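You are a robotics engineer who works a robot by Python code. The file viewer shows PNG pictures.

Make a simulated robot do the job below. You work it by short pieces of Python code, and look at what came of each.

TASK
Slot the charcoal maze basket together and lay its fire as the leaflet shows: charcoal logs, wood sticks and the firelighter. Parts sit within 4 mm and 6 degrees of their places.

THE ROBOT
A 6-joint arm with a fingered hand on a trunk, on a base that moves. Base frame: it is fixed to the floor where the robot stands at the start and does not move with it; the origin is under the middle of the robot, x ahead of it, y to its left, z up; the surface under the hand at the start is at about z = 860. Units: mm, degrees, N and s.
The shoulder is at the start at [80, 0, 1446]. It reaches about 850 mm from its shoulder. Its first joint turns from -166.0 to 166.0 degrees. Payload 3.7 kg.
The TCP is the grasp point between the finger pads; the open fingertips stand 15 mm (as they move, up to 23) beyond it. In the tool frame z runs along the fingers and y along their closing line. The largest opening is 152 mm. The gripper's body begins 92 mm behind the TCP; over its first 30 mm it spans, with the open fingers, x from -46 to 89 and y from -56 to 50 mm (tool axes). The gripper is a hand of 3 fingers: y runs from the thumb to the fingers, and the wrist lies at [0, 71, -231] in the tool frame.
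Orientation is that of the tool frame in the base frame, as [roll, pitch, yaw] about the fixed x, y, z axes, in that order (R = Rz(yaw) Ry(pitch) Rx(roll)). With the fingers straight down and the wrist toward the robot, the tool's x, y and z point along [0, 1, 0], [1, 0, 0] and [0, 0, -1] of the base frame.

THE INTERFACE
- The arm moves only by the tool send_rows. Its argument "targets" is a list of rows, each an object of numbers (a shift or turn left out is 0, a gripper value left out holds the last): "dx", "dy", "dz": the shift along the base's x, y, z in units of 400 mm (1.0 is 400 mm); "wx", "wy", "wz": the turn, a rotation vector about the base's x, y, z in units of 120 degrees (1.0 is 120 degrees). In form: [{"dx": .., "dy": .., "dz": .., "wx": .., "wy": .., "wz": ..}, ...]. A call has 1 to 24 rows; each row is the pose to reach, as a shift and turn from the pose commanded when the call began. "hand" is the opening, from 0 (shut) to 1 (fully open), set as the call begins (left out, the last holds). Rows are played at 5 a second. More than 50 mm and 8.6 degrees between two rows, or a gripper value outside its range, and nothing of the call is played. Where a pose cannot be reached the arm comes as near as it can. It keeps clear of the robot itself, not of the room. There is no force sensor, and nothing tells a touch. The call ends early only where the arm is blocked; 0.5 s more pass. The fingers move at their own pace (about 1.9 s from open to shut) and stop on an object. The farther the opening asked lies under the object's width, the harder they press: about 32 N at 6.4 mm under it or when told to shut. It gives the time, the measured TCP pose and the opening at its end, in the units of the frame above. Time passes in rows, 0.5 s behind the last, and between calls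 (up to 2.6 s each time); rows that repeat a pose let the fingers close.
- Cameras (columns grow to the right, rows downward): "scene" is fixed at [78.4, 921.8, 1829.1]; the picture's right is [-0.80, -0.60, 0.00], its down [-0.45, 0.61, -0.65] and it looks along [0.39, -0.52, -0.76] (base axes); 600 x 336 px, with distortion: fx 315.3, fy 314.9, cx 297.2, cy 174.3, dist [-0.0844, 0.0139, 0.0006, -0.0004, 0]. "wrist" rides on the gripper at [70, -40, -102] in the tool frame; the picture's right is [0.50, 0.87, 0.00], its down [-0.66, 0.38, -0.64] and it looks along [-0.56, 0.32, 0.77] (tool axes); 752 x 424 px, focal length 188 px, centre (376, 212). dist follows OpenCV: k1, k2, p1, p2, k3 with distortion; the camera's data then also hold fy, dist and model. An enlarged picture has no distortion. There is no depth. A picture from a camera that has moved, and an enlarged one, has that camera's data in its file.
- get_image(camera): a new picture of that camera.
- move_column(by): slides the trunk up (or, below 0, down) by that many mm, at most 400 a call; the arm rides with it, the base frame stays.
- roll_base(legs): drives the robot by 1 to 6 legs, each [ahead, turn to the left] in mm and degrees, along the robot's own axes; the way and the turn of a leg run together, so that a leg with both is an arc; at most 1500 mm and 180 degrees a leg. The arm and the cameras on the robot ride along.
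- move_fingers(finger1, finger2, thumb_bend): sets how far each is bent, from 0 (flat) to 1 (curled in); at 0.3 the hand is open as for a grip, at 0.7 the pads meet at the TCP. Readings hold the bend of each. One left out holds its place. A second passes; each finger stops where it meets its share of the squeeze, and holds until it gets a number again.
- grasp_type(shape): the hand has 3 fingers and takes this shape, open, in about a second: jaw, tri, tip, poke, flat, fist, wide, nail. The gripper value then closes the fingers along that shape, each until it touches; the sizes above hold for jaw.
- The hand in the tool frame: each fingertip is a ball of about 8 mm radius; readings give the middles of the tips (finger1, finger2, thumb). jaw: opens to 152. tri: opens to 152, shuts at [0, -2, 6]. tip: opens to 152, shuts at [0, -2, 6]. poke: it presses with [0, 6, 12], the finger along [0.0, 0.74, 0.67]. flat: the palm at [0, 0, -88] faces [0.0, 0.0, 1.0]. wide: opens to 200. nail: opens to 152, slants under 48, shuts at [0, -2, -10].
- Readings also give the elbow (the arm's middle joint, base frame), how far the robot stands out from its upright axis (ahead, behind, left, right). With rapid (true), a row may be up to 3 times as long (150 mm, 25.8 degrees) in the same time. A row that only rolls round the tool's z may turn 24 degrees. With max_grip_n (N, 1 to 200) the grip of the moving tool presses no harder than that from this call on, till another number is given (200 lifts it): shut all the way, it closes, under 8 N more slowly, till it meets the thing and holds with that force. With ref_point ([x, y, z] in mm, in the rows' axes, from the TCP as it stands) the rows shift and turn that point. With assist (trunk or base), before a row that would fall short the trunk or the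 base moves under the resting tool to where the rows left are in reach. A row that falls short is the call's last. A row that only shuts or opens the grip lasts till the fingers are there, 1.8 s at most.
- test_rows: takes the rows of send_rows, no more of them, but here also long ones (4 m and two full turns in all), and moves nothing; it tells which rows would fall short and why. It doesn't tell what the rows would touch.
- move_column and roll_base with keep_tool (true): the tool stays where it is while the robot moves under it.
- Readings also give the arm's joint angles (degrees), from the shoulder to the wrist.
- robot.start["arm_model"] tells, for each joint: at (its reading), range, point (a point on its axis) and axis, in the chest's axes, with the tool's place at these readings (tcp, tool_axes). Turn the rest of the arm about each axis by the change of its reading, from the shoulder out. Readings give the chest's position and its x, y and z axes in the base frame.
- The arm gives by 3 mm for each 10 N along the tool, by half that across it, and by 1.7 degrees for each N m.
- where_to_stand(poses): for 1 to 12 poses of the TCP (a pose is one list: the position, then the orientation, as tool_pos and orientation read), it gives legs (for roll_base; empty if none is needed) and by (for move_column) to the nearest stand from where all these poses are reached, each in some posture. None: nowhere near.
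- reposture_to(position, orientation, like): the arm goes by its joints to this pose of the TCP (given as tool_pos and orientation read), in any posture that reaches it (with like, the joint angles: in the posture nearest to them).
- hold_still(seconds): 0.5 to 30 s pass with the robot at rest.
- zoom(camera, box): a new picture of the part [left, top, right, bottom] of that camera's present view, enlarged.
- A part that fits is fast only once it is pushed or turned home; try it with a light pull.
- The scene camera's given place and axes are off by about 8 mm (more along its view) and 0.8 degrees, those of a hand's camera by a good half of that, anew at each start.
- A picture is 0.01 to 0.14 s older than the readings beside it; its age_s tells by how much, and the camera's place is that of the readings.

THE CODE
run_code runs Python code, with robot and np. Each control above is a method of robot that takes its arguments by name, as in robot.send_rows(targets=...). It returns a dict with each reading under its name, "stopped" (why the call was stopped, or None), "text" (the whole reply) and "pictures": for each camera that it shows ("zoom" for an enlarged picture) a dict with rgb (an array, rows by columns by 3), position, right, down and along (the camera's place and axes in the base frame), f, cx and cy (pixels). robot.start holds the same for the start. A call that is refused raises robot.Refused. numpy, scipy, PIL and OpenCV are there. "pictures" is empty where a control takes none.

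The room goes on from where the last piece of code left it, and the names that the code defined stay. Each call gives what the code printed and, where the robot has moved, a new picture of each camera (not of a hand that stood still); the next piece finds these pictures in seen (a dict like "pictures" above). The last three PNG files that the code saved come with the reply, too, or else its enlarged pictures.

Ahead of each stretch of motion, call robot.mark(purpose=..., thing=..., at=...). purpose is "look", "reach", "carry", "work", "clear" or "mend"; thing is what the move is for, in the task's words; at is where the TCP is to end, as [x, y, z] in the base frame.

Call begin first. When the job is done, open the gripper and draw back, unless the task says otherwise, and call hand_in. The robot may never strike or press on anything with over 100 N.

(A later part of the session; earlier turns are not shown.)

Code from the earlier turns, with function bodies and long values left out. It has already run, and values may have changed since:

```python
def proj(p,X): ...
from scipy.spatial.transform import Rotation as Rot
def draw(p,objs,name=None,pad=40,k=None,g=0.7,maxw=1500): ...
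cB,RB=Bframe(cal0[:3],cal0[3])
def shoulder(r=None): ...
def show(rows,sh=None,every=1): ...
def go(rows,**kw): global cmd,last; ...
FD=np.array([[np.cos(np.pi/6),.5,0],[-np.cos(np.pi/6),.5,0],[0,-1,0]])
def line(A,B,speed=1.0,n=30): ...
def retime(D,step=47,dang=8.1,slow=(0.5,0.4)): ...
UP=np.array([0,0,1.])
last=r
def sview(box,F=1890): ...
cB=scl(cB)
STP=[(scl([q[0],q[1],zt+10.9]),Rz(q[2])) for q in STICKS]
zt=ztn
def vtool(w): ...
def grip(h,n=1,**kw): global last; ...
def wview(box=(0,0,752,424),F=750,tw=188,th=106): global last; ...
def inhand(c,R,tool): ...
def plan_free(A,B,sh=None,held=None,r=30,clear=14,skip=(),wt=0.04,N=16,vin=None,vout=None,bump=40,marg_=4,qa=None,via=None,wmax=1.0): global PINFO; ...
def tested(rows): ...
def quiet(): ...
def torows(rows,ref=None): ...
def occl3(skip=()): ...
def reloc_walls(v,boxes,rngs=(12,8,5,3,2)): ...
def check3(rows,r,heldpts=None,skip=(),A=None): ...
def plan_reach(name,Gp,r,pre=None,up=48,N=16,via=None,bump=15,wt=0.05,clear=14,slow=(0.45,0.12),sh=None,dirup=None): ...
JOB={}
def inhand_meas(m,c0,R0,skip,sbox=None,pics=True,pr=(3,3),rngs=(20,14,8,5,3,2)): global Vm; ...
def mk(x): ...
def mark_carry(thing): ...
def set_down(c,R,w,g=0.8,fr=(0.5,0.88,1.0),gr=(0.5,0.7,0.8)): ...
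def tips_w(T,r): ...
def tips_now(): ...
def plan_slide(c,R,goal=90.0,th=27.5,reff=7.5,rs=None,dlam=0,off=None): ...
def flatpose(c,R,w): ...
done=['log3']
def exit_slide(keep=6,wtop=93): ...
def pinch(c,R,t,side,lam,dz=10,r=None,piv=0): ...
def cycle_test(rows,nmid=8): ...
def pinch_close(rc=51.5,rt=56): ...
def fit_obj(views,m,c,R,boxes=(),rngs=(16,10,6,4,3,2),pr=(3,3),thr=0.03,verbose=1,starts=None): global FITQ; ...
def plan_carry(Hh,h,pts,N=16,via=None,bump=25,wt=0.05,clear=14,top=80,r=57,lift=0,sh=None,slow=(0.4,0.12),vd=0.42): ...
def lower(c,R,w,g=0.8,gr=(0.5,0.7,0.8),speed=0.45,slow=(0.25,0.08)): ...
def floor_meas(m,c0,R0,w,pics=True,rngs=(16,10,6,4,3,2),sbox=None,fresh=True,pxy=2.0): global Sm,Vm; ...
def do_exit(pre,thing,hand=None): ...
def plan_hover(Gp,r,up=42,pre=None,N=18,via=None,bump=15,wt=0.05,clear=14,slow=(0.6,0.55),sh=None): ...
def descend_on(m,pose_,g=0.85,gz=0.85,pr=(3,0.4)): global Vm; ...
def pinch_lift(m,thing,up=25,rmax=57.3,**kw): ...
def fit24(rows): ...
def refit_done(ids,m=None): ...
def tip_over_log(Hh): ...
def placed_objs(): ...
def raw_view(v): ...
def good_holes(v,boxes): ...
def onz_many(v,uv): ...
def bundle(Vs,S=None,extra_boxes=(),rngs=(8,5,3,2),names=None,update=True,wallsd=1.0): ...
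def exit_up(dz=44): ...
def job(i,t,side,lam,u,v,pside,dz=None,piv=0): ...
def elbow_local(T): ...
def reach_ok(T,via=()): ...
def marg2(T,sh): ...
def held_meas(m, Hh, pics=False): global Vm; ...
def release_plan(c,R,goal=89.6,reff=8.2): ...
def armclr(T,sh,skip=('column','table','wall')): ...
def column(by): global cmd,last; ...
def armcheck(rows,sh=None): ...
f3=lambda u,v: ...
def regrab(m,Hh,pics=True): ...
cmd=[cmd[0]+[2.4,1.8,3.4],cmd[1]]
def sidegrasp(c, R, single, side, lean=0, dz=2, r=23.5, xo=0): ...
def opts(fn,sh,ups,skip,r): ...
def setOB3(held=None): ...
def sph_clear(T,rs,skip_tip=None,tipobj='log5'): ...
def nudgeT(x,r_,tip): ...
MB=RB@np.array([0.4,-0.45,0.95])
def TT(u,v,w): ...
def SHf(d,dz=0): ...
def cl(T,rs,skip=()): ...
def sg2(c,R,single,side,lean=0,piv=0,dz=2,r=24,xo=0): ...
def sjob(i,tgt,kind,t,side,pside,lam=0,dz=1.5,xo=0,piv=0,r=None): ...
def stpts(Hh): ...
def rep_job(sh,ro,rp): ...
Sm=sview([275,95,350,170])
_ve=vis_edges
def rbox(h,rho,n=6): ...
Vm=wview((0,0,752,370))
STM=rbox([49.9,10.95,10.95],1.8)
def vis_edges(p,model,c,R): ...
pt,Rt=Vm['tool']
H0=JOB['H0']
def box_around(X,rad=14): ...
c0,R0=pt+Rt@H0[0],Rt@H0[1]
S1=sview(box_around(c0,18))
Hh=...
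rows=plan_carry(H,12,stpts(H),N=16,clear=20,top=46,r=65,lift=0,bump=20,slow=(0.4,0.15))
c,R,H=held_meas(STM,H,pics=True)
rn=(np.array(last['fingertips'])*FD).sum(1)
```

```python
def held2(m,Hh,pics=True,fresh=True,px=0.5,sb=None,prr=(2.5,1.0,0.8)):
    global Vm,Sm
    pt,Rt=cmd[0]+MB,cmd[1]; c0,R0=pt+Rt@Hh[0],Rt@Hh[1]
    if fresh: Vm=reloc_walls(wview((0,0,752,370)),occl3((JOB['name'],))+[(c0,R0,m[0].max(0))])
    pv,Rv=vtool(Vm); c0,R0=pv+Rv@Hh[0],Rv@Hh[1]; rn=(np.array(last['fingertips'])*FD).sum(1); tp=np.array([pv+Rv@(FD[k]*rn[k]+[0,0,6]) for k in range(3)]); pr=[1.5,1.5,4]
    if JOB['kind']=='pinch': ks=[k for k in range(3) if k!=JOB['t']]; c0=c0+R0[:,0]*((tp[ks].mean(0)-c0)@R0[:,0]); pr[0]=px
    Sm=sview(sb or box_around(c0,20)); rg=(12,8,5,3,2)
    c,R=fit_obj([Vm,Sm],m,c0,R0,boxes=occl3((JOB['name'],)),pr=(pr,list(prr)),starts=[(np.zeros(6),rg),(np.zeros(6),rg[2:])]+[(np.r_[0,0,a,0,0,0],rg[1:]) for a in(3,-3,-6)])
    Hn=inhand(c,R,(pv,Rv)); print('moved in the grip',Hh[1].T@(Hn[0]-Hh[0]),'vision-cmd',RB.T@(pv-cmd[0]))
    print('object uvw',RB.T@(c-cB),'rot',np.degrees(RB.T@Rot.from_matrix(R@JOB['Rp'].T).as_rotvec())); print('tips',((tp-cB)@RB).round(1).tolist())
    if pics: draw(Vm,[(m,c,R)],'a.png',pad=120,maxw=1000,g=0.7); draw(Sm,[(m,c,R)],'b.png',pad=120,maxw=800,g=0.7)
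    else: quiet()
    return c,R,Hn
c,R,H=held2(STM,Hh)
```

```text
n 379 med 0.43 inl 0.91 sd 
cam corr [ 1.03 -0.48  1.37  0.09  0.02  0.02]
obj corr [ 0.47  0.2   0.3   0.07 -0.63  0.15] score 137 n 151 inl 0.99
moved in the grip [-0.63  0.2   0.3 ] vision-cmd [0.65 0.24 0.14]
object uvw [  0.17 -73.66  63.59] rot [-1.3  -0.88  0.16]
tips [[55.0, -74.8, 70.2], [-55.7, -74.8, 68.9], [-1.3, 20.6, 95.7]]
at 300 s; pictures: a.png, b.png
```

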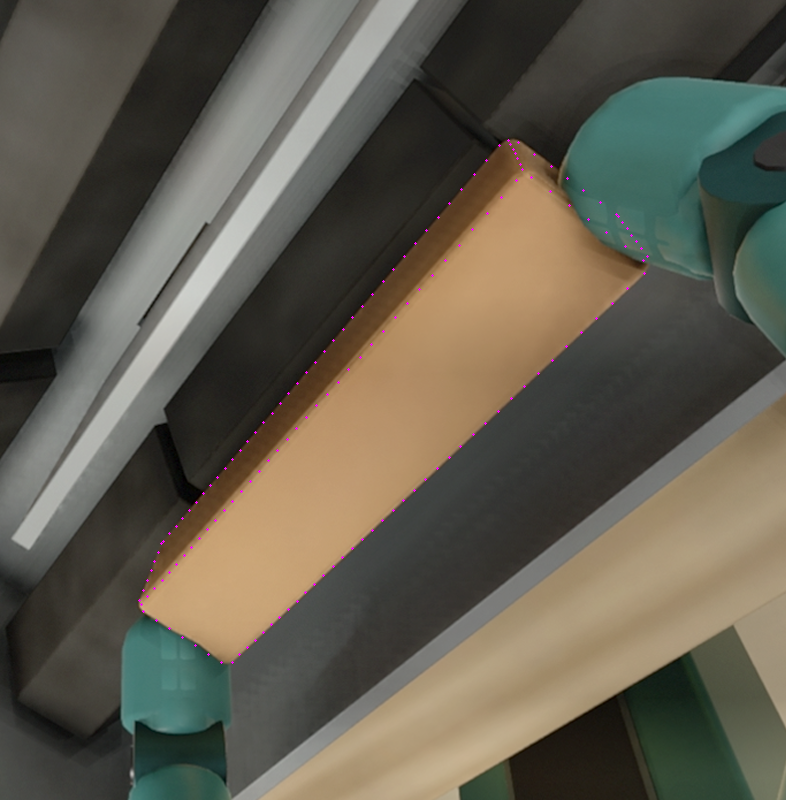

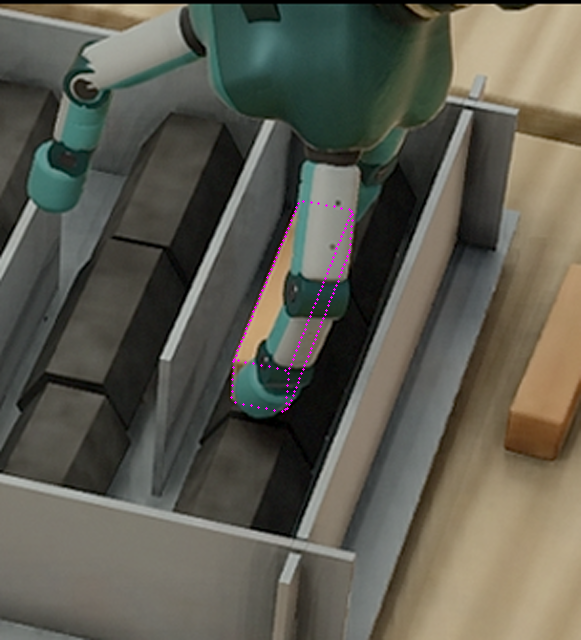

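```python
JOB['v']=-73.4
set_down(c,R,50.7,g=0.8,gr=(0.7,0.6,0.8))
c,R,H=held2(STM,H,pics=False)
```

```text
move [  0.11  -0.11 -12.43] [ 0.91  0.53 -0.12]
t 300.8 pos [614.8 -34.3 951.2] err [ 1.1  -0.58 -0.65] rot [-0.05  0.23  0.01] w 98.7 stop None
  r [64.32 63.54 66.9 ] z [5.1 5.9 7.1] q [ 55.   8.  92.  49. -70. 117.]
n 360 med 0.39 inl 0.83 sd 
cam corr [ 0.3  -1.05  0.75  0.05  0.09  0.05]
obj corr [ 0.37  0.01 -0.06  0.43 -0.06  0.01] score 139 n 151 inl 0.99
moved in the grip [-0.04  0.01 -0.06] vision-cmd [0.57 0.03 0.67]
object uvw [ -0.12 -73.68  51.23] rot [-0.05 -0.13  0.16]
tips [[54.9, -74.9, 57.1], [-55.9, -74.9, 57.4], [-1.1, 20.1, 84.7]]
at 301 s; pictures: scene, wrist, z.png
```

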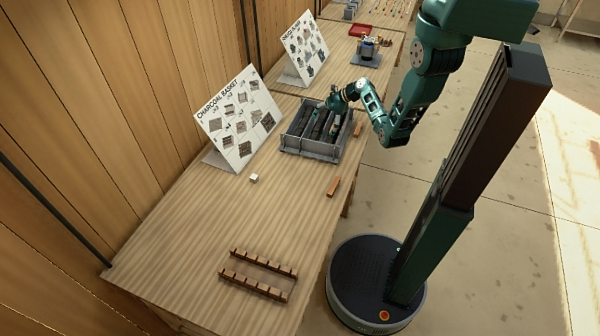

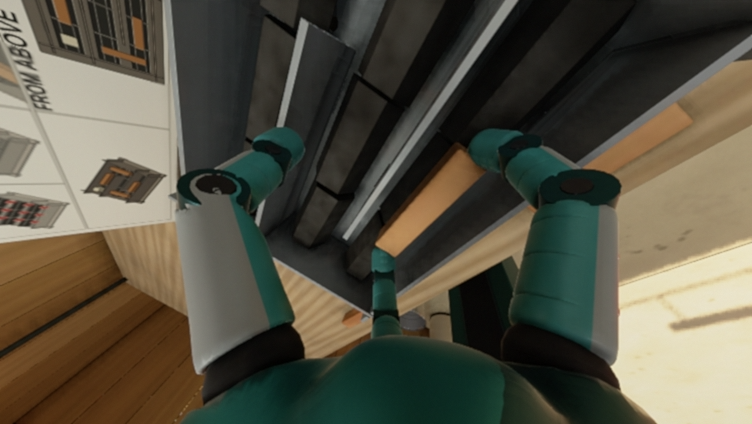

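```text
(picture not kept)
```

```python
robot.mark(purpose='clear',thing='wood stick',at=(cmd[0]+[0,0,35]).tolist())
grip(125/152)
JOB['v']=-74
c,R=floor_meas(STM,c,R,50.95,sbox=[285,110,345,160])
```

```text
t 302.0 pos [614.5 -34.2 950.7] err [ 0.8  -0.48 -1.15] rot [-0.08  0.32  0.01] w 123.0 stop None
  r [71.86 69.85 71.4 ] z [6.1 6.2 5.9] q [ 55.   8.  92.  48. -70. 117.]
n 354 med 0.4 inl 0.85 sd 
cam corr [ 0.28 -1.02  0.77  0.03  0.06  0.03]
vision-cmd [ 0.41 -0.16  0.19]
obj corr [-0.07 -0.9   0.13 -0.03  0.05 -0.11] score 146 n 168 inl 0.98
object uvw [ -0.2  -74.58  51.08] rot [-0.02  0.02  0.05]
at 302 s; pictures: scene, wrist, a.png, b.png
```

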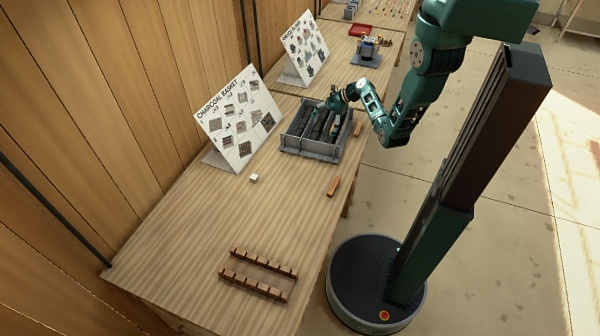

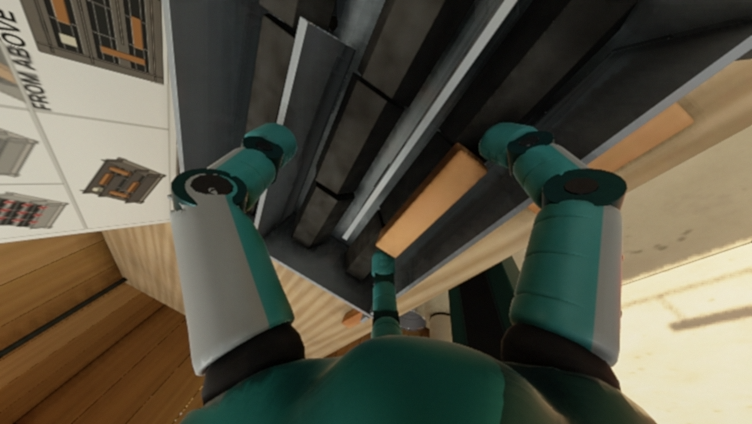

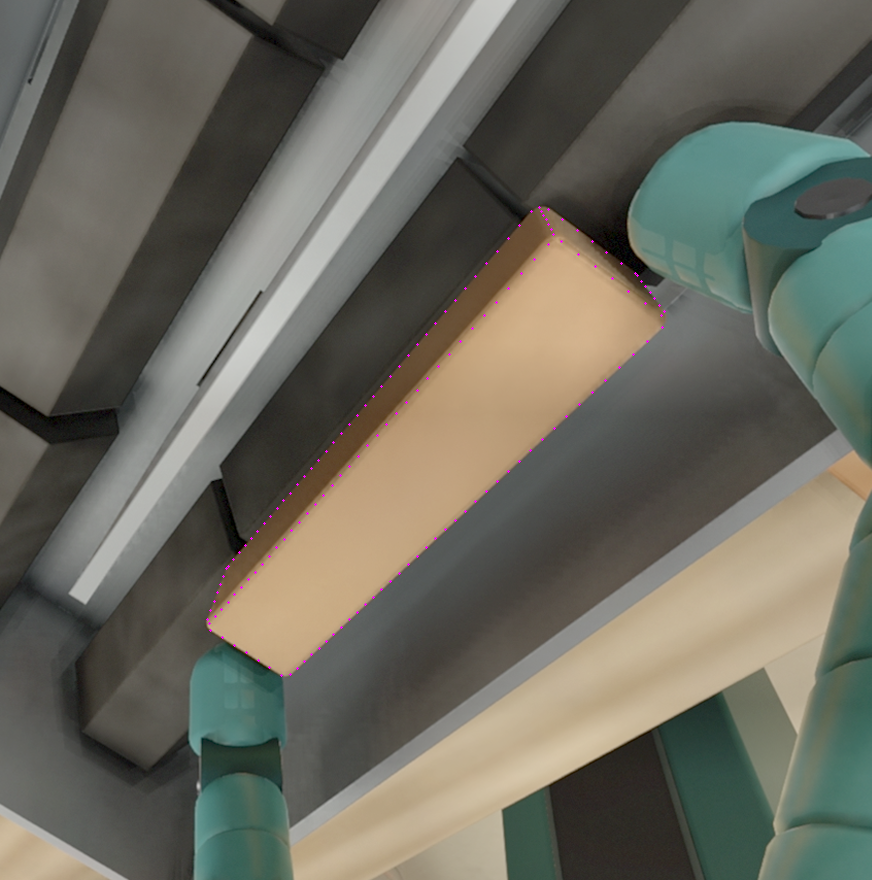

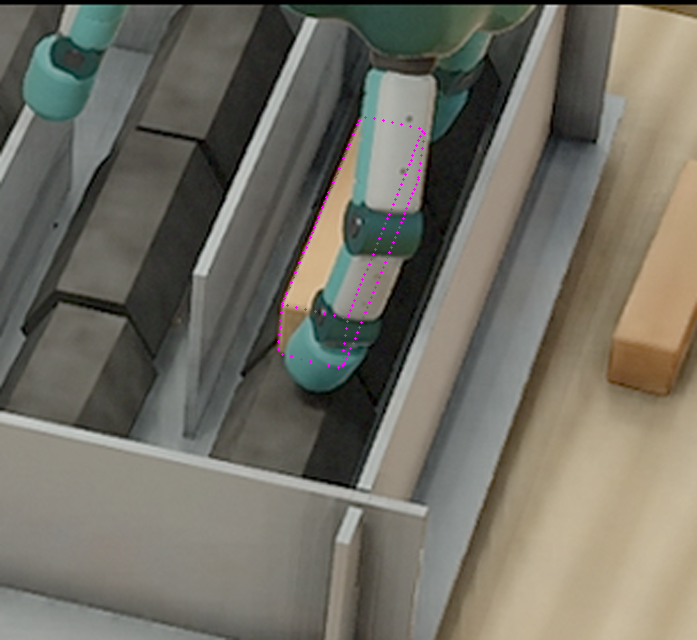

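```python
STP[0]=flatpose(c,R,50.95); done.append('stick0'); setOB3()
for lam in(12,15,18,21):
    sjob(1,'far','pinch',0,1,-1,lam,dz=1.5); rep_job(shoulder(),73,69)
for lam in(14,16):
    sjob(1,'far','pinch',0,-1,-1,lam,dz=1.5); rep_job(shoulder(),73,69)
pre=exit_up(36)
sjob(1,'far','pinch',0,1,-1,16,dz=1.5)
rows=plan_reach('stick1',JOB['G'],72,pre=pre,up=40); show(rows,every=2); print([round(marg2(x,shoulder())[0]) for x in rows])
setOB3('stick1'); Gu=(JOB['G'][0]+[0,0,30],JOB['G'][1]); Tu=(JOB['T'][0]+[0,0,46],JOB['T'][1])
D=plan_free(Gu,Tu,held=stpts(JOB['H0']),r=65,clear=20,N=20,bump=25,wt=0.05,vin=-UP,vout=UP); r2=retime(D,dang=8.45); print(len(r2)); show(r2,every=2); print([round(marg2(x,shoulder())[0]) for x in r2])
```

```text
stick1 far pick psi -49 c 3.7 table [(7, 52), (-2, 59)] | place psi 137 c 1.3 D2 [(21, -147), (20, -152)]
stick1 far pick psi -49 c 3.4 table [(10, 50), (1, 56)] | place psi 137 c 3.7 log6 [(17, -146), (21, -151)]
stick1 far pick psi -49 c 3.2 table [(8, 47), (3, 54)] | place psi 137 c 3.5 log6 [(12, -145), (21, -151)]
stick1 far pick psi -49 c 3.0 table [(5, 45), (5, 51)] | place psi 137 c 3.3 log6 [(7, -144), (17, -151)]
stick1 far pick psi 131 c 3.5 table [(11, -106), (8, -113)] | place psi 137 c 3.7 log6 [(18, -147), (20, -152)]
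stick1 far pick psi 131 c 3.4 table [(13, -108), (7, -114)] | place psi 137 c 3.6 log6 [(15, -146), (21, -151)]
free: {'len': 312.2, 'rot': 114.6, 'tilt': 16.5, 'clear': 6.7, 'ends': 6.7, 'mid': 13.3, 'jm': 3.2}
19 rows
clear: 3stick0 18stick0 23L2 23L2 23L2 21E1 20E1 24E1 31E1 23E1 24E1 37E1 46stick1 35stick1 27stick1 21stick1 7stick1 4stick1 3stick1
0 [614. -34. 980.] T [ 176. -191.] yaw -163 tilt 17 (array([ 55.,   8.,  97.,  48., -74., 122.]), 41)
2 [594.   2. 998.] T [ 166. -152.] yaw -149 tilt 14 (array([ 53.,   6., 105.,  49., -86., 117.]), 29)
4 [570.  43. 998.] T [ 153. -106.] yaw -132 tilt 11 (array([ 49.,   4., 110.,  49., -96., 110.]), 19)
6 [545.  83. 993.] T [140. -61.] yaw -116 tilt 10 (array([  44.,    0.,  114.,   49., -104.,  101.]), 11)
8 [522. 121. 984.] T [127. -18.] yaw -100 tilt 10 (array([  38.,   -4.,  117.,   47., -108.,   92.]), 7)
10 [497. 159. 969.] T [113.  25.] yaw -84 tilt 11 (array([  30.,   -8.,  119.,   44., -111.,   81.]), 4)
12 [473. 192. 950.] T [98. 63.] yaw -68 tilt 13 (array([  22.,  -12.,  119.,   40., -111.,   70.]), 4)
14 [458. 213. 932.] T [89. 87.] yaw -53 tilt 15 (array([  16.,  -14.,  117.,   36., -111.,   58.]), 4)
16 [457. 213. 906.] T [89. 88.] yaw -49 tilt 16 (array([  15.,  -14.,  112.,   34., -108.,   51.]), 7)
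18 [457. 213. 887.] T [89. 88.] yaw -49 tilt 16 (array([  15.,  -14.,  107.,   33., -105.,   49.]), 10)
[34, 34, 29, 24, 19, 15, 11, 9, 7, 5, 4, 4, 4, 4, 4, 4, 7, 9, 10]
free: {'len': 571.0, 'rot': 188.6, 'tilt': 26.2, 'clear': 12.3, 'ends': 12.3, 'mid': 19.9, 'jm': 3.6}
24
0 [462. 215. 917.] T [93. 88.] yaw -44 tilt 18 (array([  15.,  -14.,  113.,   33., -111.,   47.]), 4)
2 [538. 243. 918.] T [174.  95.] yaw -29 tilt 24 (array([  11.,   -2.,  102.,   30., -111.,   35.]), 4)
4 [624. 263. 920.] T [262.  93.] yaw -13 tilt 26 (array([   9.,   14.,   82.,   25., -111.,   18.]), 4)
6 [679. 261. 927.] T [315.  77.] yaw 3 tilt 25 (array([  10.,   29.,   59.,   17., -111.,   -1.]), 4)
8 [708. 248. 952.] T [339.  56.] yaw 20 tilt 22 (array([  10.,   42.,   42.,    7., -111.,  -19.]), 4)
10 [722. 227. 986.] T [348.  32.] yaw 36 tilt 20 (array([  10.,   50.,   32.,   -4., -111.,  -37.]), 4)
12 [ 727.  194. 1011.] T [344.  -0.] yaw 53 tilt 18 (array([  12.,   53.,   32.,  -14., -111.,  -56.]), 4)
14 [ 718.  152. 1018.] T [325. -39.] yaw 69 tilt 16 (array([  14.,   49.,   43.,  -24., -110.,  -77.]), 5)
16 [ 707.  106. 1018.] T [302. -80.] yaw 85 tilt 15 (array([  17.,   45.,   52.,  -30., -106.,  -97.]), 9)
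18 [ 701.   61. 1015.] T [ 284. -123.] yaw 102 tilt 15 (array([  20.,   41.,   57.,  -32.,  -97., -116.]), 18)
20 [ 700.   18. 1009.] T [ 272. -164.] yaw 118 tilt 15 (array([  23.,   39.,   60.,  -31.,  -88., -133.]), 27)
22 [701.  -7. 998.] T [ 267. -189.] yaw 133 tilt 16 (array([  25.,   37.,   61.,  -28.,  -79., -148.]), 24)
23 [701.  -8. 994.] T [ 267. -189.] yaw 137 tilt 16 (array([  25.,   36.,   62.,  -27.,  -77., -151.]), 21)
[4, 4, 4, 4, 4, 4, 4, 4, 4, 4, 4, 3, 4, 4, 5, 6, 9, 13, 18, 22, 24, 25, 24, 21]
at 302 s; pictures: none, as the robot has not moved
```

```python
sjob(1,'far','pinch',0,-1,-1,15,dz=1.5); setOB3()
Gu=(JOB['G'][0]+[0,0,38],JOB['G'][1])
for wt in(0.05,0.02):
    D=plan_free(pre[-1][:2],Gu,r=72,clear=24,vin=-UP,N=22,bump=35,wt=wt,marg_=7)
    rows=retime(pre+D,slow=(0.5,0.5),dang=8.5); print(len(rows)); check3(rows,72); show(rows,every=3); print([round(marg2(x,shoulder())[0]) for x in rows]); armcheck(rows)
```

```text
free: {'len': 638.3, 'rot': 297.7, 'tilt': 16.5, 'clear': 6.7, 'ends': 6.7, 'mid': 24.1, 'jm': 6.7}
37
clear: 3stick0 21stick0 25D2 30D2 33D2 32D2 31D2 32D2 33D2 38D2 37D1 32D1 31D1 32D1 35D1 34D1 32D1 31D1 32D1 33D1 35D1 37D1 40D1 43D2 39D2 35D2 32D2 32D2 35D2 34L2 33L2 35L2 39E1 27E1 30E1 32stick1 22stick1
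0 [614. -34. 983.] T [ 176. -191.] yaw -163 tilt 17 (array([ 55.,   8.,  98.,  47., -74., 122.]), 41)
3 [ 649.  -17. 1004.] T [ 214. -184.] yaw -139 tilt 14 (array([ 51.,  18.,  90.,  51., -89., 108.]), 26)
6 [ 685.   -1. 1010.] T [ 253. -178.] yaw -113 tilt 12 (array([  46.,   28.,   76.,   51., -100.,   90.]), 15)
9 [ 718.   11. 1009.] T [ 288. -176.] yaw -88 tilt 11 (array([  41.,   39.,   58.,   44., -107.,   68.]), 8)
12 [ 742.   14. 1005.] T [ 311. -179.] yaw -63 tilt 12 (array([  37.,   49.,   38.,   32., -108.,   41.]), 7)
15 [ 747.    8. 1007.] T [ 315. -186.] yaw -37 tilt 13 (array([  35.,   56.,   25.,   17., -108.,   16.]), 7)
18 [ 745.   -5. 1012.] T [ 310. -198.] yaw -12 tilt 14 (array([  33.,   58.,   22.,    1., -108.,   -8.]), 7)
21 [ 740.  -21. 1012.] T [ 301. -212.] yaw 14 tilt 13 (array([  32.,   55.,   30.,  -14., -108.,  -33.]), 7)
24 [ 720.  -30. 1009.] T [ 279. -215.] yaw 39 tilt 11 (array([  31.,   45.,   50.,  -27., -108.,  -60.]), 7)
27 [ 652.   -9. 1004.] T [ 219. -178.] yaw 64 tilt 7 (array([  29.,   26.,   82.,  -36., -108.,  -89.]), 7)
30 [ 533.   51. 1001.] T [120. -89.] yaw 88 tilt 2 (array([  21.,    4.,  114.,  -40., -108., -111.]), 7)
33 [430. 139. 972.] T [43. 22.] yaw 110 tilt 7 (array([   1.,  -13.,  125.,  -39., -108., -113.]), 7)
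36 [400. 202. 925.] T [31. 92.] yaw 131 tilt 15 (array([ -18.,  -13.,  115.,  -35., -105., -112.]), 10)
[34, 36, 31, 26, 22, 19, 15, 12, 10, 8, 7, 7, 7, 4, 2, 2, 1, 1, 1, 1, 2, 3, 5, 7, 7, 7, 7, 7, 7, 7, 7, 7, 7, 7, 7, 7, 10]
arm clear 183 fat
free: {'len': 388.7, 'rot': 310.4, 'tilt': 53.8, 'clear': 6.7, 'ends': 6.7, 'mid': 23.8, 'jm': 6.9}
39
clear: 3stick0 21stick0 25L2 25L2 28L2 30L2 32L2 33L2 36L2 39L2 43L2 48L2 47E1 45E1 44E1 44E1 46E1 40L2 35L2 30L2 28L2 27L2 27L2 28L2 30L2 33L2 36L2 39L2 42L2 44L2 45L2 35E1 28E1 27E1 30E1 39E1 39stick1 28stick1 22stick1
0 [614. -34. 982.] T [ 176. -191.] yaw -163 tilt 17 (array([ 55.,   8.,  98.,  47., -74., 122.]), 41)
3 [ 612.  -25. 1010.] T [ 176. -183.] yaw -142 tilt 16 (array([ 52.,   9., 104.,  46., -87., 108.]), 28)
6 [ 610.  -16. 1021.] T [ 176. -174.] yaw -119 tilt 22 (array([ 49.,   8., 109.,  42., -97.,  90.]), 18)
9 [ 607.   -8. 1026.] T [ 176. -165.] yaw -97 tilt 31 (array([  45.,    6.,  114.,   36., -104.,   70.]), 11)
12 [ 604.   -0. 1033.] T [ 175. -157.] yaw -73 tilt 41 (array([  42.,    2.,  119.,   27., -108.,   48.]), 7)
15 [ 599.    7. 1041.] T [ 172. -148.] yaw -49 tilt 50 (array([  40.,   -2.,  123.,   16., -108.,   23.]), 7)
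18 [ 591.   12. 1048.] T [ 166. -141.] yaw -22 tilt 54 (array([  40.,   -5.,  126.,    6., -108.,   -2.]), 7)
21 [ 579.   17. 1046.] T [ 155. -133.] yaw 6 tilt 51 (array([  40.,   -6.,  128.,   -3., -108.,  -29.]), 7)
24 [ 561.   24. 1036.] T [ 140. -122.] yaw 31 tilt 43 (array([  38.,   -6.,  128.,  -13., -108.,  -54.]), 7)
27 [ 532.   43. 1018.] T [116. -96.] yaw 54 tilt 31 (array([  34.,   -6.,  128.,  -23., -108.,  -75.]), 7)
30 [490.  87. 993.] T [ 87. -43.] yaw 75 tilt 17 (array([  22.,  -10.,  128.,  -31., -108.,  -90.]), 7)
33 [444. 144. 965.] T [58. 24.] yaw 97 tilt 8 (array([   5.,  -14.,  126.,  -35., -108.,  -98.]), 7)
36 [407. 194. 938.] T [35. 82.] yaw 119 tilt 10 (array([ -13.,  -14.,  119.,  -35., -108., -104.]), 7)
38 [400. 202. 925.] T [31. 92.] yaw 131 tilt 15 (array([ -18.,  -13.,  115.,  -35., -105., -112.]), 10)
[34, 34, 32, 28, 24, 21, 18, 15, 13, 11, 9, 8, 7, 7, 7, 7, 7, 7, 7, 7, 7, 7, 7, 7, 7, 7, 7, 7, 7, 7, 7, 7, 7, 7, 7, 7, 7, 8, 10]
arm clear 182 fat
at 302 s; pictures: none, as the robot has not moved
```

```python
SH0=shoulder(); setOB3()
for lam in(13,16):
  sjob(1,'far','pinch',1,-1,-1,lam,dz=1.5); rep_job(SH0,73,69)
  for dz in(0,-40,-80):
    print(lam,dz,[(d,)+tuple(round(marg2((JOB['T'][0]+[0,0,h],JOB['T'][1]),SHf(d,dz))[0]) for h in(0,40)) for d in(0,30,60,90,120,150)])
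for xo in(-18,18):
    for ln in(-6,-3,0): print(xo,ln,end=' '); sjob(3,'left','side',0,-1,-1,ln,3,xo); rep_job(SHf(150),29,27)
for xo in(-18,18):
    for ln in(-6,-3,0): print(xo,ln,end=' '); sjob(2,'right','side',1,1,1,ln,3,xo); rep_job(SHf(180,-70),29,27)
for xo in(-18,18):
    for ln in(4,8): print(xo,ln,end=' '); sjob(3,'right','side',0,-1,-1,ln,3,xo); rep_job(SHf(150),29,27)
for xo in(-18,18):
    for ln in(4,8): print(xo,ln,end=' '); sjob(2,'left','side',1,1,1,ln,3,xo); rep_job(SHf(180,-70),29,27)
```

```text
stick1 far pick psi -109 c 3.6 table [(7, 113), (8, 120)] | place psi -103 c 2.7 D2 [(-99, 0), (-99, 0)]
13 0 [(0, -99, -99), (30, 0, 10), (60, 10, 5), (90, 8, 0), (120, 3, -4), (150, -1, -8)]
13 -40 [(0, -99, 7), (30, 10, 3), (60, 5, -2), (90, 0, -7), (120, -4, -11), (150, -8, -15)]
13 -80 [(0, 7, 3), (30, 3, -3), (60, -2, -8), (90, -7, -13), (120, -11, -17), (150, -15, -20)]
stick1 far pick psi -109 c 3.4 table [(10, 116), (11, 122)] | place psi -103 c 3.6 log6 [(-99, 0), (-99, 0)]
16 0 [(0, -99, -99), (30, -99, 5), (60, 6, 5), (90, 8, 0), (120, 3, -5), (150, -1, -9)]
16 -40 [(0, -99, 2), (30, 5, 4), (60, 5, -2), (90, 0, -7), (120, -5, -11), (150, -9, -15)]
16 -80 [(0, 2, 4), (30, 4, -3), (60, -2, -9), (90, -7, -13), (120, -11, -17), (150, -15, -21)]
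-18 -6 stick3 left pick psi 135 c 0.9 base [(22, 144), (22, 150)] | place psi -133 c -0.1 stick0 [(5, 97), (-2, 105)]
-18 -3 stick3 left pick psi 135 c -0.1 base [(22, 147), (20, 152)] | place psi -133 c 1.1 E1 [(7, 96), (0, 104)]
-18 0 stick3 left pick psi 135 c -1.1 base [(22, 150), (18, 154)] | place psi -133 c 0.1 E1 [(9, 95), (2, 102)]
18 -6 stick3 left pick psi 135 c 2.3 base [(22, 143), (22, 149)] | place psi -133 c 2.3 E1 [(10, 102), (3, 110)]
18 -3 stick3 left pick psi 135 c 1.2 base [(23, 146), (21, 151)] | place psi -133 c 1.2 E1 [(12, 102), (5, 109)]
18 0 stick3 left pick psi 135 c 0.3 base [(23, 149), (19, 153)] | place psi -133 c 0.2 E1 [(14, 101), (6, 108)]
-18 -6 stick2 right pick psi 165 c -4.8 base [(27, 133), (34, 138)] | place psi 167 c 3.3 log0 [(28, 144), (24, 148)]
-18 -3 stick2 right pick psi 165 c -2.6 base [(23, 133), (33, 139)] | place psi 167 c 2.2 E2 [(27, 145), (23, 149)]
-18 0 stick2 right pick psi 165 c -0.4 base [(19, 133), (31, 139)] | place psi 167 c 1.3 E2 [(26, 146), (23, 149)]
18 -6 stick2 right pick psi 165 c -3.8 base [(21, 136), (31, 141)] | place psi 167 c 3.2 log7 [(24, 148), (21, 151)]
18 -3 stick2 right pick psi 165 c -1.7 base [(17, 136), (29, 141)] | place psi 167 c 2.1 E2 [(23, 149), (20, 152)]
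18 0 stick2 right pick psi 165 c 0.4 base [(13, 135), (25, 141)] | place psi 167 c 1.1 E2 [(22, 150), (19, 153)]
-18 4 stick3 right pick psi 135 c -2.7 base [(18, 154), (16, 156)] | place psi -133 c -6.3 E2 [(18, 87), (11, 93)]
-18 8 stick3 right pick psi 135 c -5.0 base [(15, 157), (13, 159)] | place psi -133 c -3.8 E2 [(20, 86), (13, 92)]
18 4 stick3 right pick psi 135 c -2.0 base [(20, 152), (17, 155)] | place psi -133 c -6.4 E2 [(23, 89), (15, 95)]
18 8 stick3 right pick psi 135 c -5.6 E2 [(16, 156), (15, 157)] | place psi -133 c -3.9 E2 [(24, 89), (17, 94)]
-18 4 stick2 left pick psi 165 c 2.5 base [(13, 133), (25, 139)] | place psi 167 c -7.1 E1 [(11, 149), (4, 154)]
-18 8 stick2 left pick psi 165 c 2.7 table [(6, 131), (18, 139)] | place psi 167 c -4.5 E1 [(13, 150), (6, 156)]
18 4 stick2 left pick psi 165 c 3.3 base [(7, 134), (18, 141)] | place psi 167 c -7.0 E1 [(13, 157), (6, 161)]
18 8 stick2 left pick psi 165 c 2.7 table [(0, 128), (12, 140)] | place psi 167 c -4.5 E1 [(15, 157), (8, 162)]
at 302 s; pictures: none, as the robot has not moved
```

```python
sjob(1,'far','pinch',0,-1,-1,15,dz=1.0); setOB3()
pre=exit_up(40); do_exit(pre,'wood stick')
Gu=(JOB['G'][0]+[0,0,36],JOB['G'][1])
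D=plan_free(tuple(cmd),Gu,r=72,clear=28,vin=-UP,N=22,bump=35,wt=0.028,marg_=8)
rows=retime(D,slow=(0.4,0.3),dang=16,step=49); print(len(rows)); check3(rows,72); show(rows,every=2); print([round(marg2(x,shoulder())[0]) for x in rows]); armcheck(rows)
print(robot.test_rows(targets=torows(rows))['text'])
```

```text
t 302.9 pos [614.4 -33.8 989.6] err [ 0.7  -0.08 -2.25] rot [-0.18  0.29  0.01] w 123.1 stop None
  r [71.86 69.85 71.4 ] z [6.1 6.2 5.9] q [ 55.   8. 100.  47. -76. 124.]
free: {'len': 426.7, 'rot': 311.6, 'tilt': 55.0, 'clear': 10.7, 'ends': 10.7, 'mid': 27.6, 'jm': 7.8}
22
clear: 29stick0 30L2 34L2 36L2 39L2 45L2 52D2 42D2 35D2 34D2 37D2 32L2 31L2 34L2 41L2 43L2 41E1 32E1 30E1 37E1 25stick1 20stick1
0 [ 616.  -31. 1000.] T [ 179. -189.] yaw -155 tilt 16 (array([ 54.,   9., 101.,  47., -80., 118.]), 35)
2 [ 624.  -21. 1021.] T [ 188. -182.] yaw -128 tilt 18 (array([ 50.,  12., 104.,  46., -94.,  99.]), 21)
4 [ 630.  -13. 1027.] T [ 197. -175.] yaw -100 tilt 28 (array([  45.,   11.,  107.,   39., -103.,   74.]), 12)
6 [ 633.   -6. 1034.] T [ 202. -169.] yaw -72 tilt 41 (array([  41.,    7.,  113.,   27., -107.,   47.]), 8)
8 [ 627.   -1. 1048.] T [ 197. -163.] yaw -42 tilt 52 (array([  40.,    2.,  119.,   15., -107.,   16.]), 8)
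10 [ 607.    1. 1053.] T [ 178. -157.] yaw -8 tilt 55 (array([  41.,   -2.,  124.,    2., -107.,  -17.]), 8)
12 [ 575.    4. 1044.] T [ 148. -145.] yaw 25 tilt 47 (array([  42.,   -3.,  126.,  -10., -107.,  -50.]), 8)
14 [ 534.   23. 1021.] T [ 114. -116.] yaw 53 tilt 31 (array([  38.,   -5.,  127.,  -22., -107.,  -78.]), 8)
16 [482.  82. 987.] T [ 78. -45.] yaw 79 tilt 14 (array([  23.,  -10.,  127.,  -31., -107.,  -96.]), 8)
18 [430. 154. 953.] T [47. 38.] yaw 104 tilt 7 (array([   1.,  -15.,  123.,  -35., -107., -102.]), 8)
20 [401. 201. 928.] T [31. 90.] yaw 125 tilt 13 (array([ -16.,  -14.,  116.,  -35., -106., -108.]), 9)
21 [400. 202. 922.] T [31. 92.] yaw 131 tilt 15 (array([ -18.,  -13.,  114.,  -35., -105., -112.]), 10)
[35, 28, 21, 16, 12, 9, 8, 8, 8, 8, 8, 8, 8, 8, 8, 8, 8, 8, 8, 8, 9, 10]
arm clear 195 fat
every row is in reach
fingertips at the last pose, as now bent (base frame): [[331.0, 189.0, 936.0], [421.0, 268.0, 908.0], [444.0, 147.0, 908.0]]
at 303 s; pictures: scene, wrist
```

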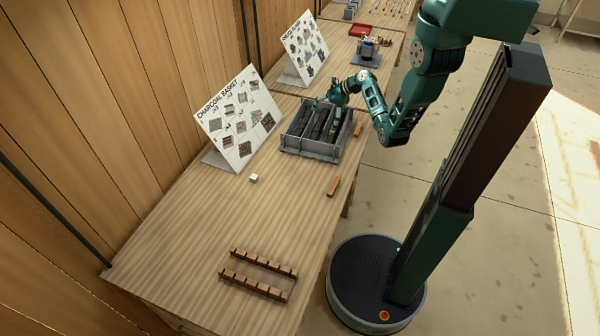

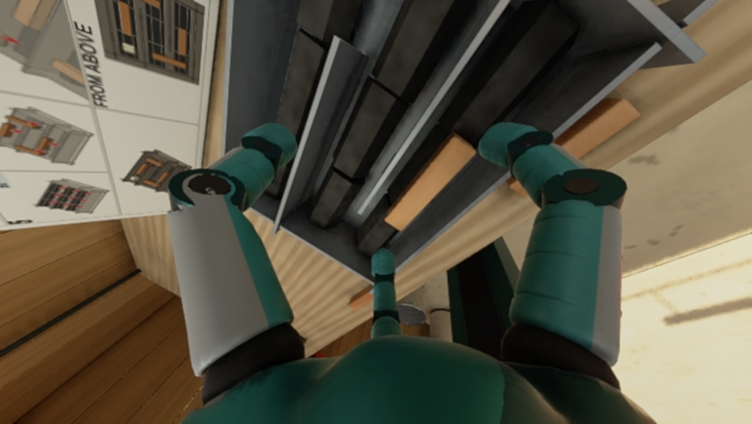

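```python
tr=torows(rows); Wv=np.array([[t['wx'],t['wy'],t['wz']] for t in tr])*120; print(np.linalg.norm(np.diff(np.vstack([[0,0,0],Wv]),axis=0),axis=1).round(0))
robot.mark(purpose='reach',thing='wood stick',at=JOB['G'][0].tolist())
go(rows,hand=128/152,rapid=True)
Vm=wview((0,0,752,370)); pt,Rt=Vm['tool']
c,R=fit_obj([Vm],STM,*flatpose(*STP[1],zt+10.95-cB[2]),boxes=occl3(('stick1',)),rngs=(16,10,6,4,3,2),pr=([3,3,1.5],[0.3,0.3,2])); draw(Vm,[(STM,c,R)],'a.png',pad=120,maxw=900)
Hh=inhand(c,R,(pt,Rt)); print('seen via cmd',cmd[0]+cmd[1]@Hh[0]-STP[1][0],'via reading',c-STP[1][0])
```

```text
[ 8. 14. 15. 15. 15. 15. 15. 15. 15. 15. 16. 16. 17. 18. 21. 23. 23. 24. 26. 31. 25. 17.]
t 307.7 pos [399.4 199.6 920.2] err [-0.86 -2.75 -2.21] rot [ 0.06 -0.   -0.15] w 125.7 stop None
  r [72.37 71.32 72.7 ] z [6.4 6.  6.7] q [ -17.  -13.  114.  -35. -105. -112.]
obj corr [-0.08  0.5   0.11  0.48  0.13 -0.22] score 95 n 134 inl 0.89
seen via cmd [2.4  2.32 0.68] via reading [0.48 0.18 0.02]
at 308 s; pictures: scene, wrist, a.png
```

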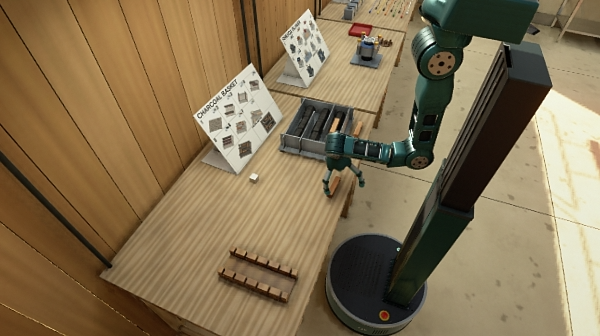

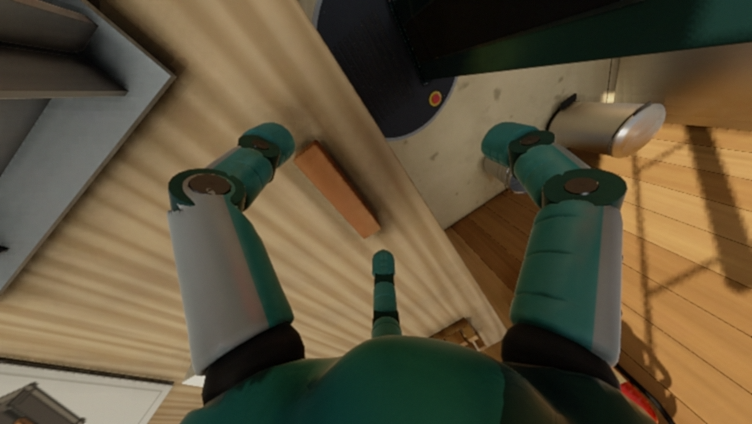

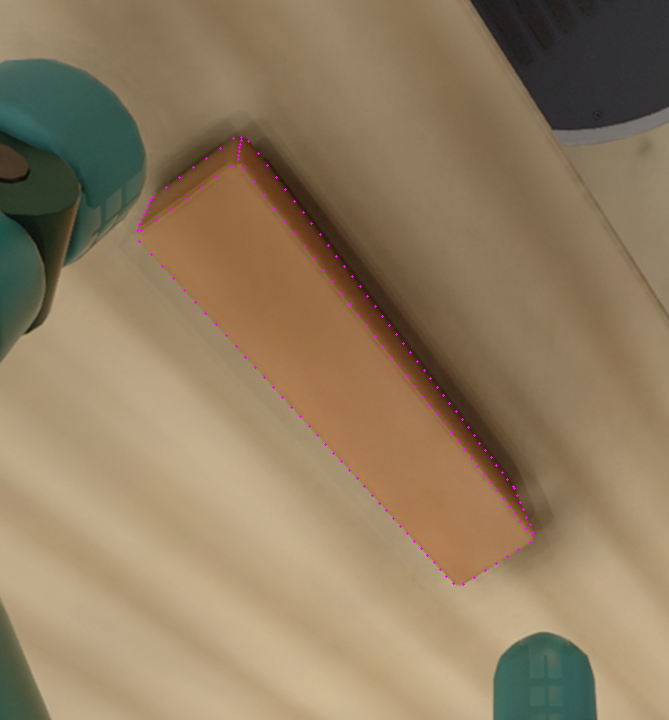

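```python
STP[1]=(np.r_[STP[1][0][:2],zt+10.95],flatpose(*STP[1],0)[1]); sjob(1,'far','pinch',0,-1,-1,15,dz=1.0)
T=(JOB['G'][0]+np.array([2.4,2.3,0.9])*0.7,JOB['G'][1]); A=(np.r_[T[0][:2],cmd[0][2]-6],T[1])
rows=retime(line(cmd,A,0.42,n=4)+line(A,T,0.42),slow=(0.3,0.1)); tested(rows); go(rows)
H=inhand_meas(STM,*STP[1],('stick1',),pr=([3,3,1.5],[0.3,0.3,2]))
print('tips in stick frame',np.array([H[1].T@(FD[k]*63.9+[0,0,6]-H[0]) for k in range(3)]))
```

```text
t 308.9 pos [402.8 203.3 887.3] err [ 0.86 -0.66  0.49] rot [ 0.09  0.01 -0.05] w 125.7 stop None
  r [72.37 71.32 72.7 ] z [6.4 6.  6.7] q [ -18.  -12.  106.  -34.  -99. -107.]
obj corr [ 1.17  0.29  0.09  0.23  0.09 -0.14] score 96 n 133 inl 0.87
in hand - plan [2.36 0.31 1.2 ] (object axes [ 0.91 -2.43 -0.59] ) rot [ 0.38  0.2  -0.08]
tips in stick frame [[ -0.88 -89.88  26.96]
 [-56.26   2.46   1.34]
 [ 54.42   2.62   1.74]]
at 309 s; pictures: scene, wrist, a.png
```

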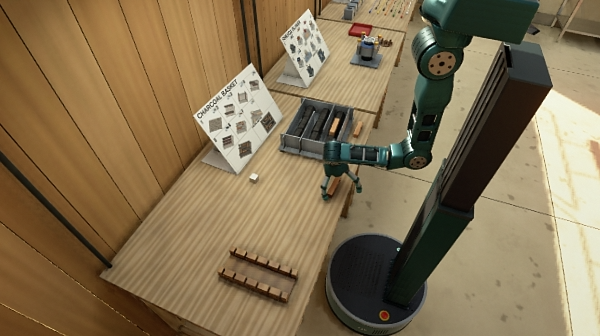

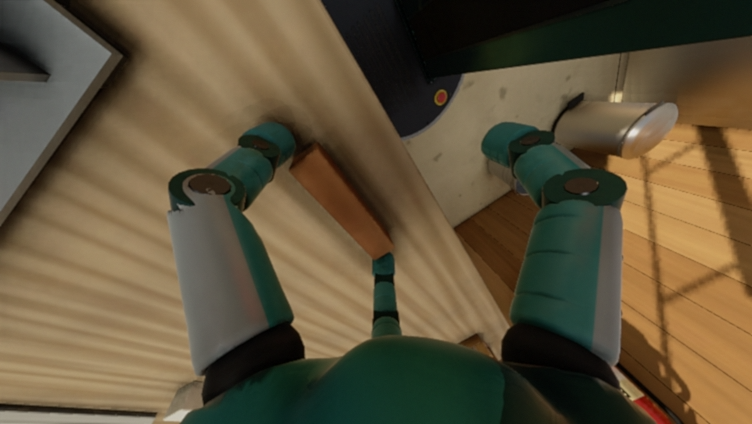

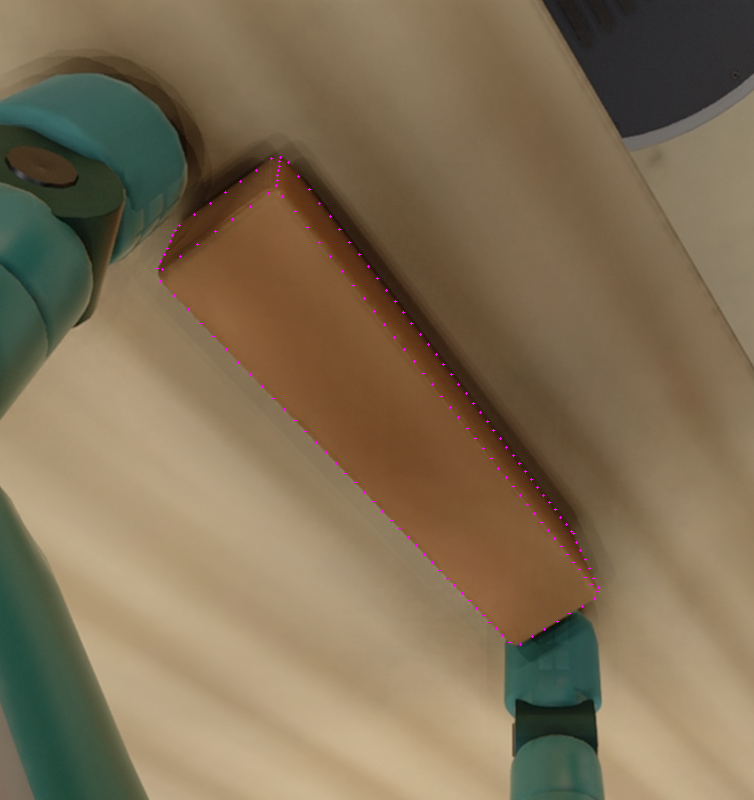

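```python
def inhand2(m,Hh,pics=True,px=0.5,prr=(2.5,1.0,0.8)):
    global Vm,Sm
    Vm=wview((0,0,752,370)); pv,Rv=Vm['tool']; c0,R0=pv+Rv@Hh[0],Rv@Hh[1]; rn=(np.array(last['fingertips'])*FD).sum(1); tp=np.array([pv+Rv@(FD[k]*rn[k]+[0,0,6]) for k in range(3)]); pr=[1.5,1.5,4]
    if JOB['kind']=='pinch': ks=[k for k in range(3) if k!=JOB['t']]; c0=c0+R0[:,0]*((tp[ks].mean(0)-c0)@R0[:,0]); pr[0]=px
    rg=(12,8,5,3,2); st=[(np.zeros(6),rg),(np.zeros(6),rg[2:])]+[(np.r_[0,0,a,0,0,0],rg[1:]) for a in(3,-3,-6)]
    c,R=fit_obj([Vm],m,c0,R0,boxes=occl3((JOB['name'],)),pr=(pr,list(prr)),starts=st); Hn=inhand(c,R,(pv,Rv))
    print('moved in the grip',Hh[1].T@(Hn[0]-Hh[0]),'rot',np.degrees(Rot.from_matrix(JOB['H0'][1].T@Hn[1]).as_rotvec())); print('tips in object frame',((tp-c)@R).round(1).tolist())
    if pics: Sm=sview(box_around(c,20)); draw(Vm,[(m,c,R)],'a.png',pad=100,maxw=900); draw(Sm,[(m,c,R)],'b.png',pad=120,maxw=800)
    else: quiet()
    return Hn
rn=pinch_close(rc=59.8,rt=66); print(rn)
H=inhand2(STM,H,pics=False,prr=(0.5,0.5,1.5))
assert np.delete(rn,JOB['t']).mean()<66.5 and np.delete(rn,JOB['t']).mean()>62
mark_carry('wood stick'); rows=retime(line(cmd,(cmd[0]+[0,0,28],cmd[1]),0.3),slow=(0.2,0.3)); tested(rows); go(rows)
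H=inhand2(STM,H)
```

```text
t 309.9 pos [402.5 203.  887.3] err [ 0.56 -0.96  0.49] rot [ 0.09  0.01 -0.15] w 99.5 stop None
  r [67.94 64.28 64.5 ] z [5.9 6.5 5. ] q [ -18.  -12.  106.  -34.  -99. -107.]
  bend [0.39, 0.41, 0.4]
[67.94 64.28 64.5 ]
obj corr [ 0.13 -0.95  0.77  1.31 -0.16  0.19] score 87 n 122 inl 0.90
moved in the grip [-0.7  -0.95  0.77] rot [1.69 0.05 0.1 ]
tips in object frame [[-0.4, -92.2, 29.4], [-55.9, 3.8, 0.6], [55.7, 3.7, 0.7]]
t 310.9 pos [404.2 203.1 913.8] err [ 2.26 -0.86 -1.01] rot [ 0.09  0.01 -0.05] w 99.8 stop None
  r [67.94 64.28 64.8 ] z [5.9 6.5 5. ] q [ -18.  -12.  112.  -35. -104. -110.]
obj corr [ 0.66 -0.01  0.15 -0.25  0.06  0.36] score 104 n 118 inl 0.98
moved in the grip [ 0.68 -0.01  0.15] rot [1.44 0.1  0.46]
tips in object frame [[-1.7, -92.3, 28.8], [-56.5, 4.2, 0.4], [55.3, 3.5, 0.5]]
at 311 s; pictures: scene, wrist, z.png, a.png, b.png
```

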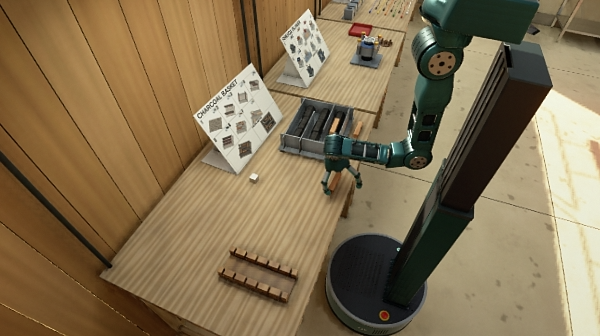

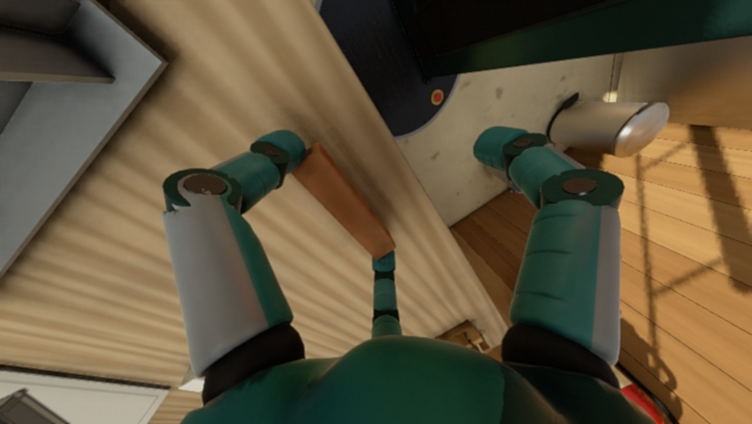

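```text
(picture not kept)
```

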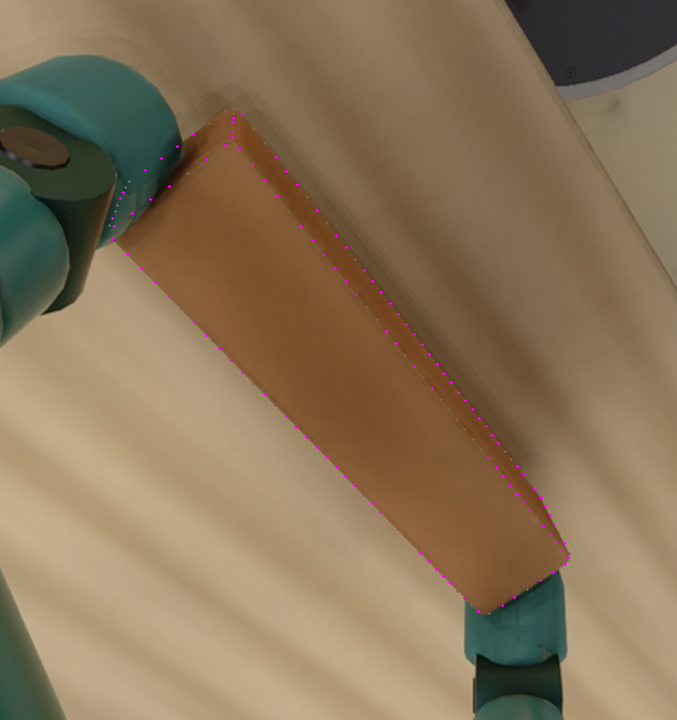

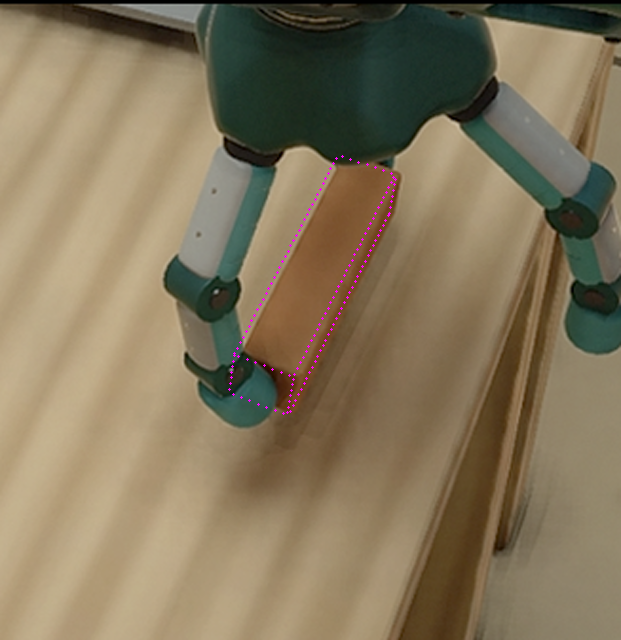

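```python
JOB['w']=51.0; JOB['v']=73.0
rows=plan_carry(H,13,stpts(H),N=16,clear=20,top=46,r=66,lift=0,bump=20,slow=(0.4,0.15))
show(rows,every=2); tested(rows); armcheck(rows); print([round(marg2(x,shoulder())[0]) for x in rows])
```

```text
free: {'len': 412.5, 'rot': 6.5, 'tilt': 15.9, 'clear': 11.6, 'ends': 11.6, 'mid': 19.9, 'jm': 5.7}
12 rows
clear: 34h:table 37L2 28L2 31h:E1 29h:E1 29h:E1 29h:E1 29h:D1 28h:D1 24h:D1 20L1 13h:log8
0 [411. 201. 938.] T [40. 88.] yaw 131 tilt 15 (array([ -16.,  -11.,  116.,  -36., -107., -115.]), 8)
2 [479. 173. 992.] T [99. 43.] yaw 132 tilt 15 (array([  -4.,   -1.,  117.,  -38., -109., -133.]), 6)
4 [ 558.  120. 1006.] T [161. -29.] yaw 133 tilt 15 (array([   8.,   10.,  107.,  -34., -103., -143.]), 12)
6 [ 632.   58. 1006.] T [ 217. -108.] yaw 134 tilt 16 (array([  18.,   22.,   89.,  -30.,  -92., -149.]), 23)
8 [ 696.   -0. 1002.] T [ 264. -180.] yaw 136 tilt 16 (array([  24.,   35.,   66.,  -28.,  -80., -151.]), 21)
10 [703.  -6. 969.] T [ 269. -188.] yaw 137 tilt 16 (array([  25.,   37.,   55.,  -28.,  -72., -148.]), 24)
11 [703.  -6. 960.] T [ 269. -188.] yaw 137 tilt 16 (array([  25.,   37.,   53.,  -29.,  -70., -147.]), 25)
arm clear 186 fat
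[8, 6, 6, 8, 12, 17, 23, 22, 21, 22, 20, 17]
at 311 s; pictures: scene, wrist
```

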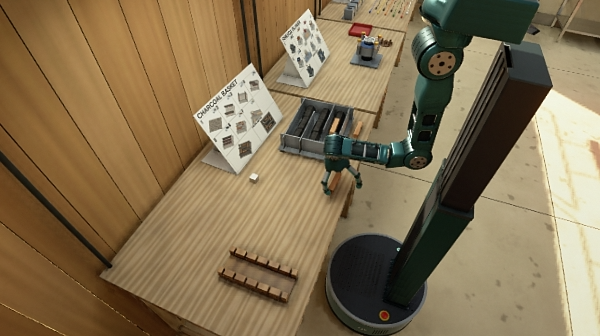

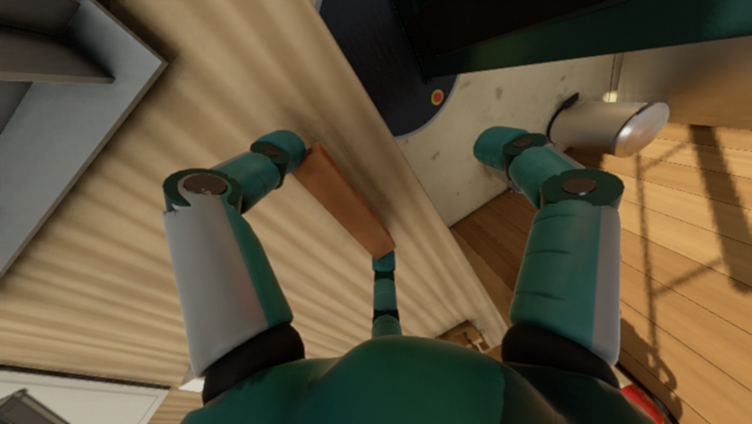

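```python
mark_carry('wood stick'); go(rows)
c,R,H=held2(STM,H)
```

```text
t 313.8 pos [702.9  -8.3 961. ] err [-0.01 -1.99  1.27] rot [ 0.01  0.44 -0.19] w 99.8 stop None
  r [67.94 62.87 64.8 ] z [5.9 6.  5. ] q [  25.   37.   53.  -29.  -70. -147.]
n 419 med 0.38 inl 0.84 sd 
cam corr [ 1.14 -0.37 -0.17  0.01  0.1  -0.11]
obj corr [ 0.37 -0.18  0.29  1.91  0.22  0.02] score 179 n 245 inl 0.82
moved in the grip [ 0.34 -0.18  0.29] vision-cmd [ 2.09 -0.86  1.9 ]
object uvw [ 2.48 71.83 65.96] rot [ 1.99  0.26 -0.11]
tips [[0.3, -20.3, 94.4], [-53.2, 75.6, 66.3], [57.4, 75.4, 66.2]]
at 314 s; pictures: scene, wrist, a.png, b.png
```

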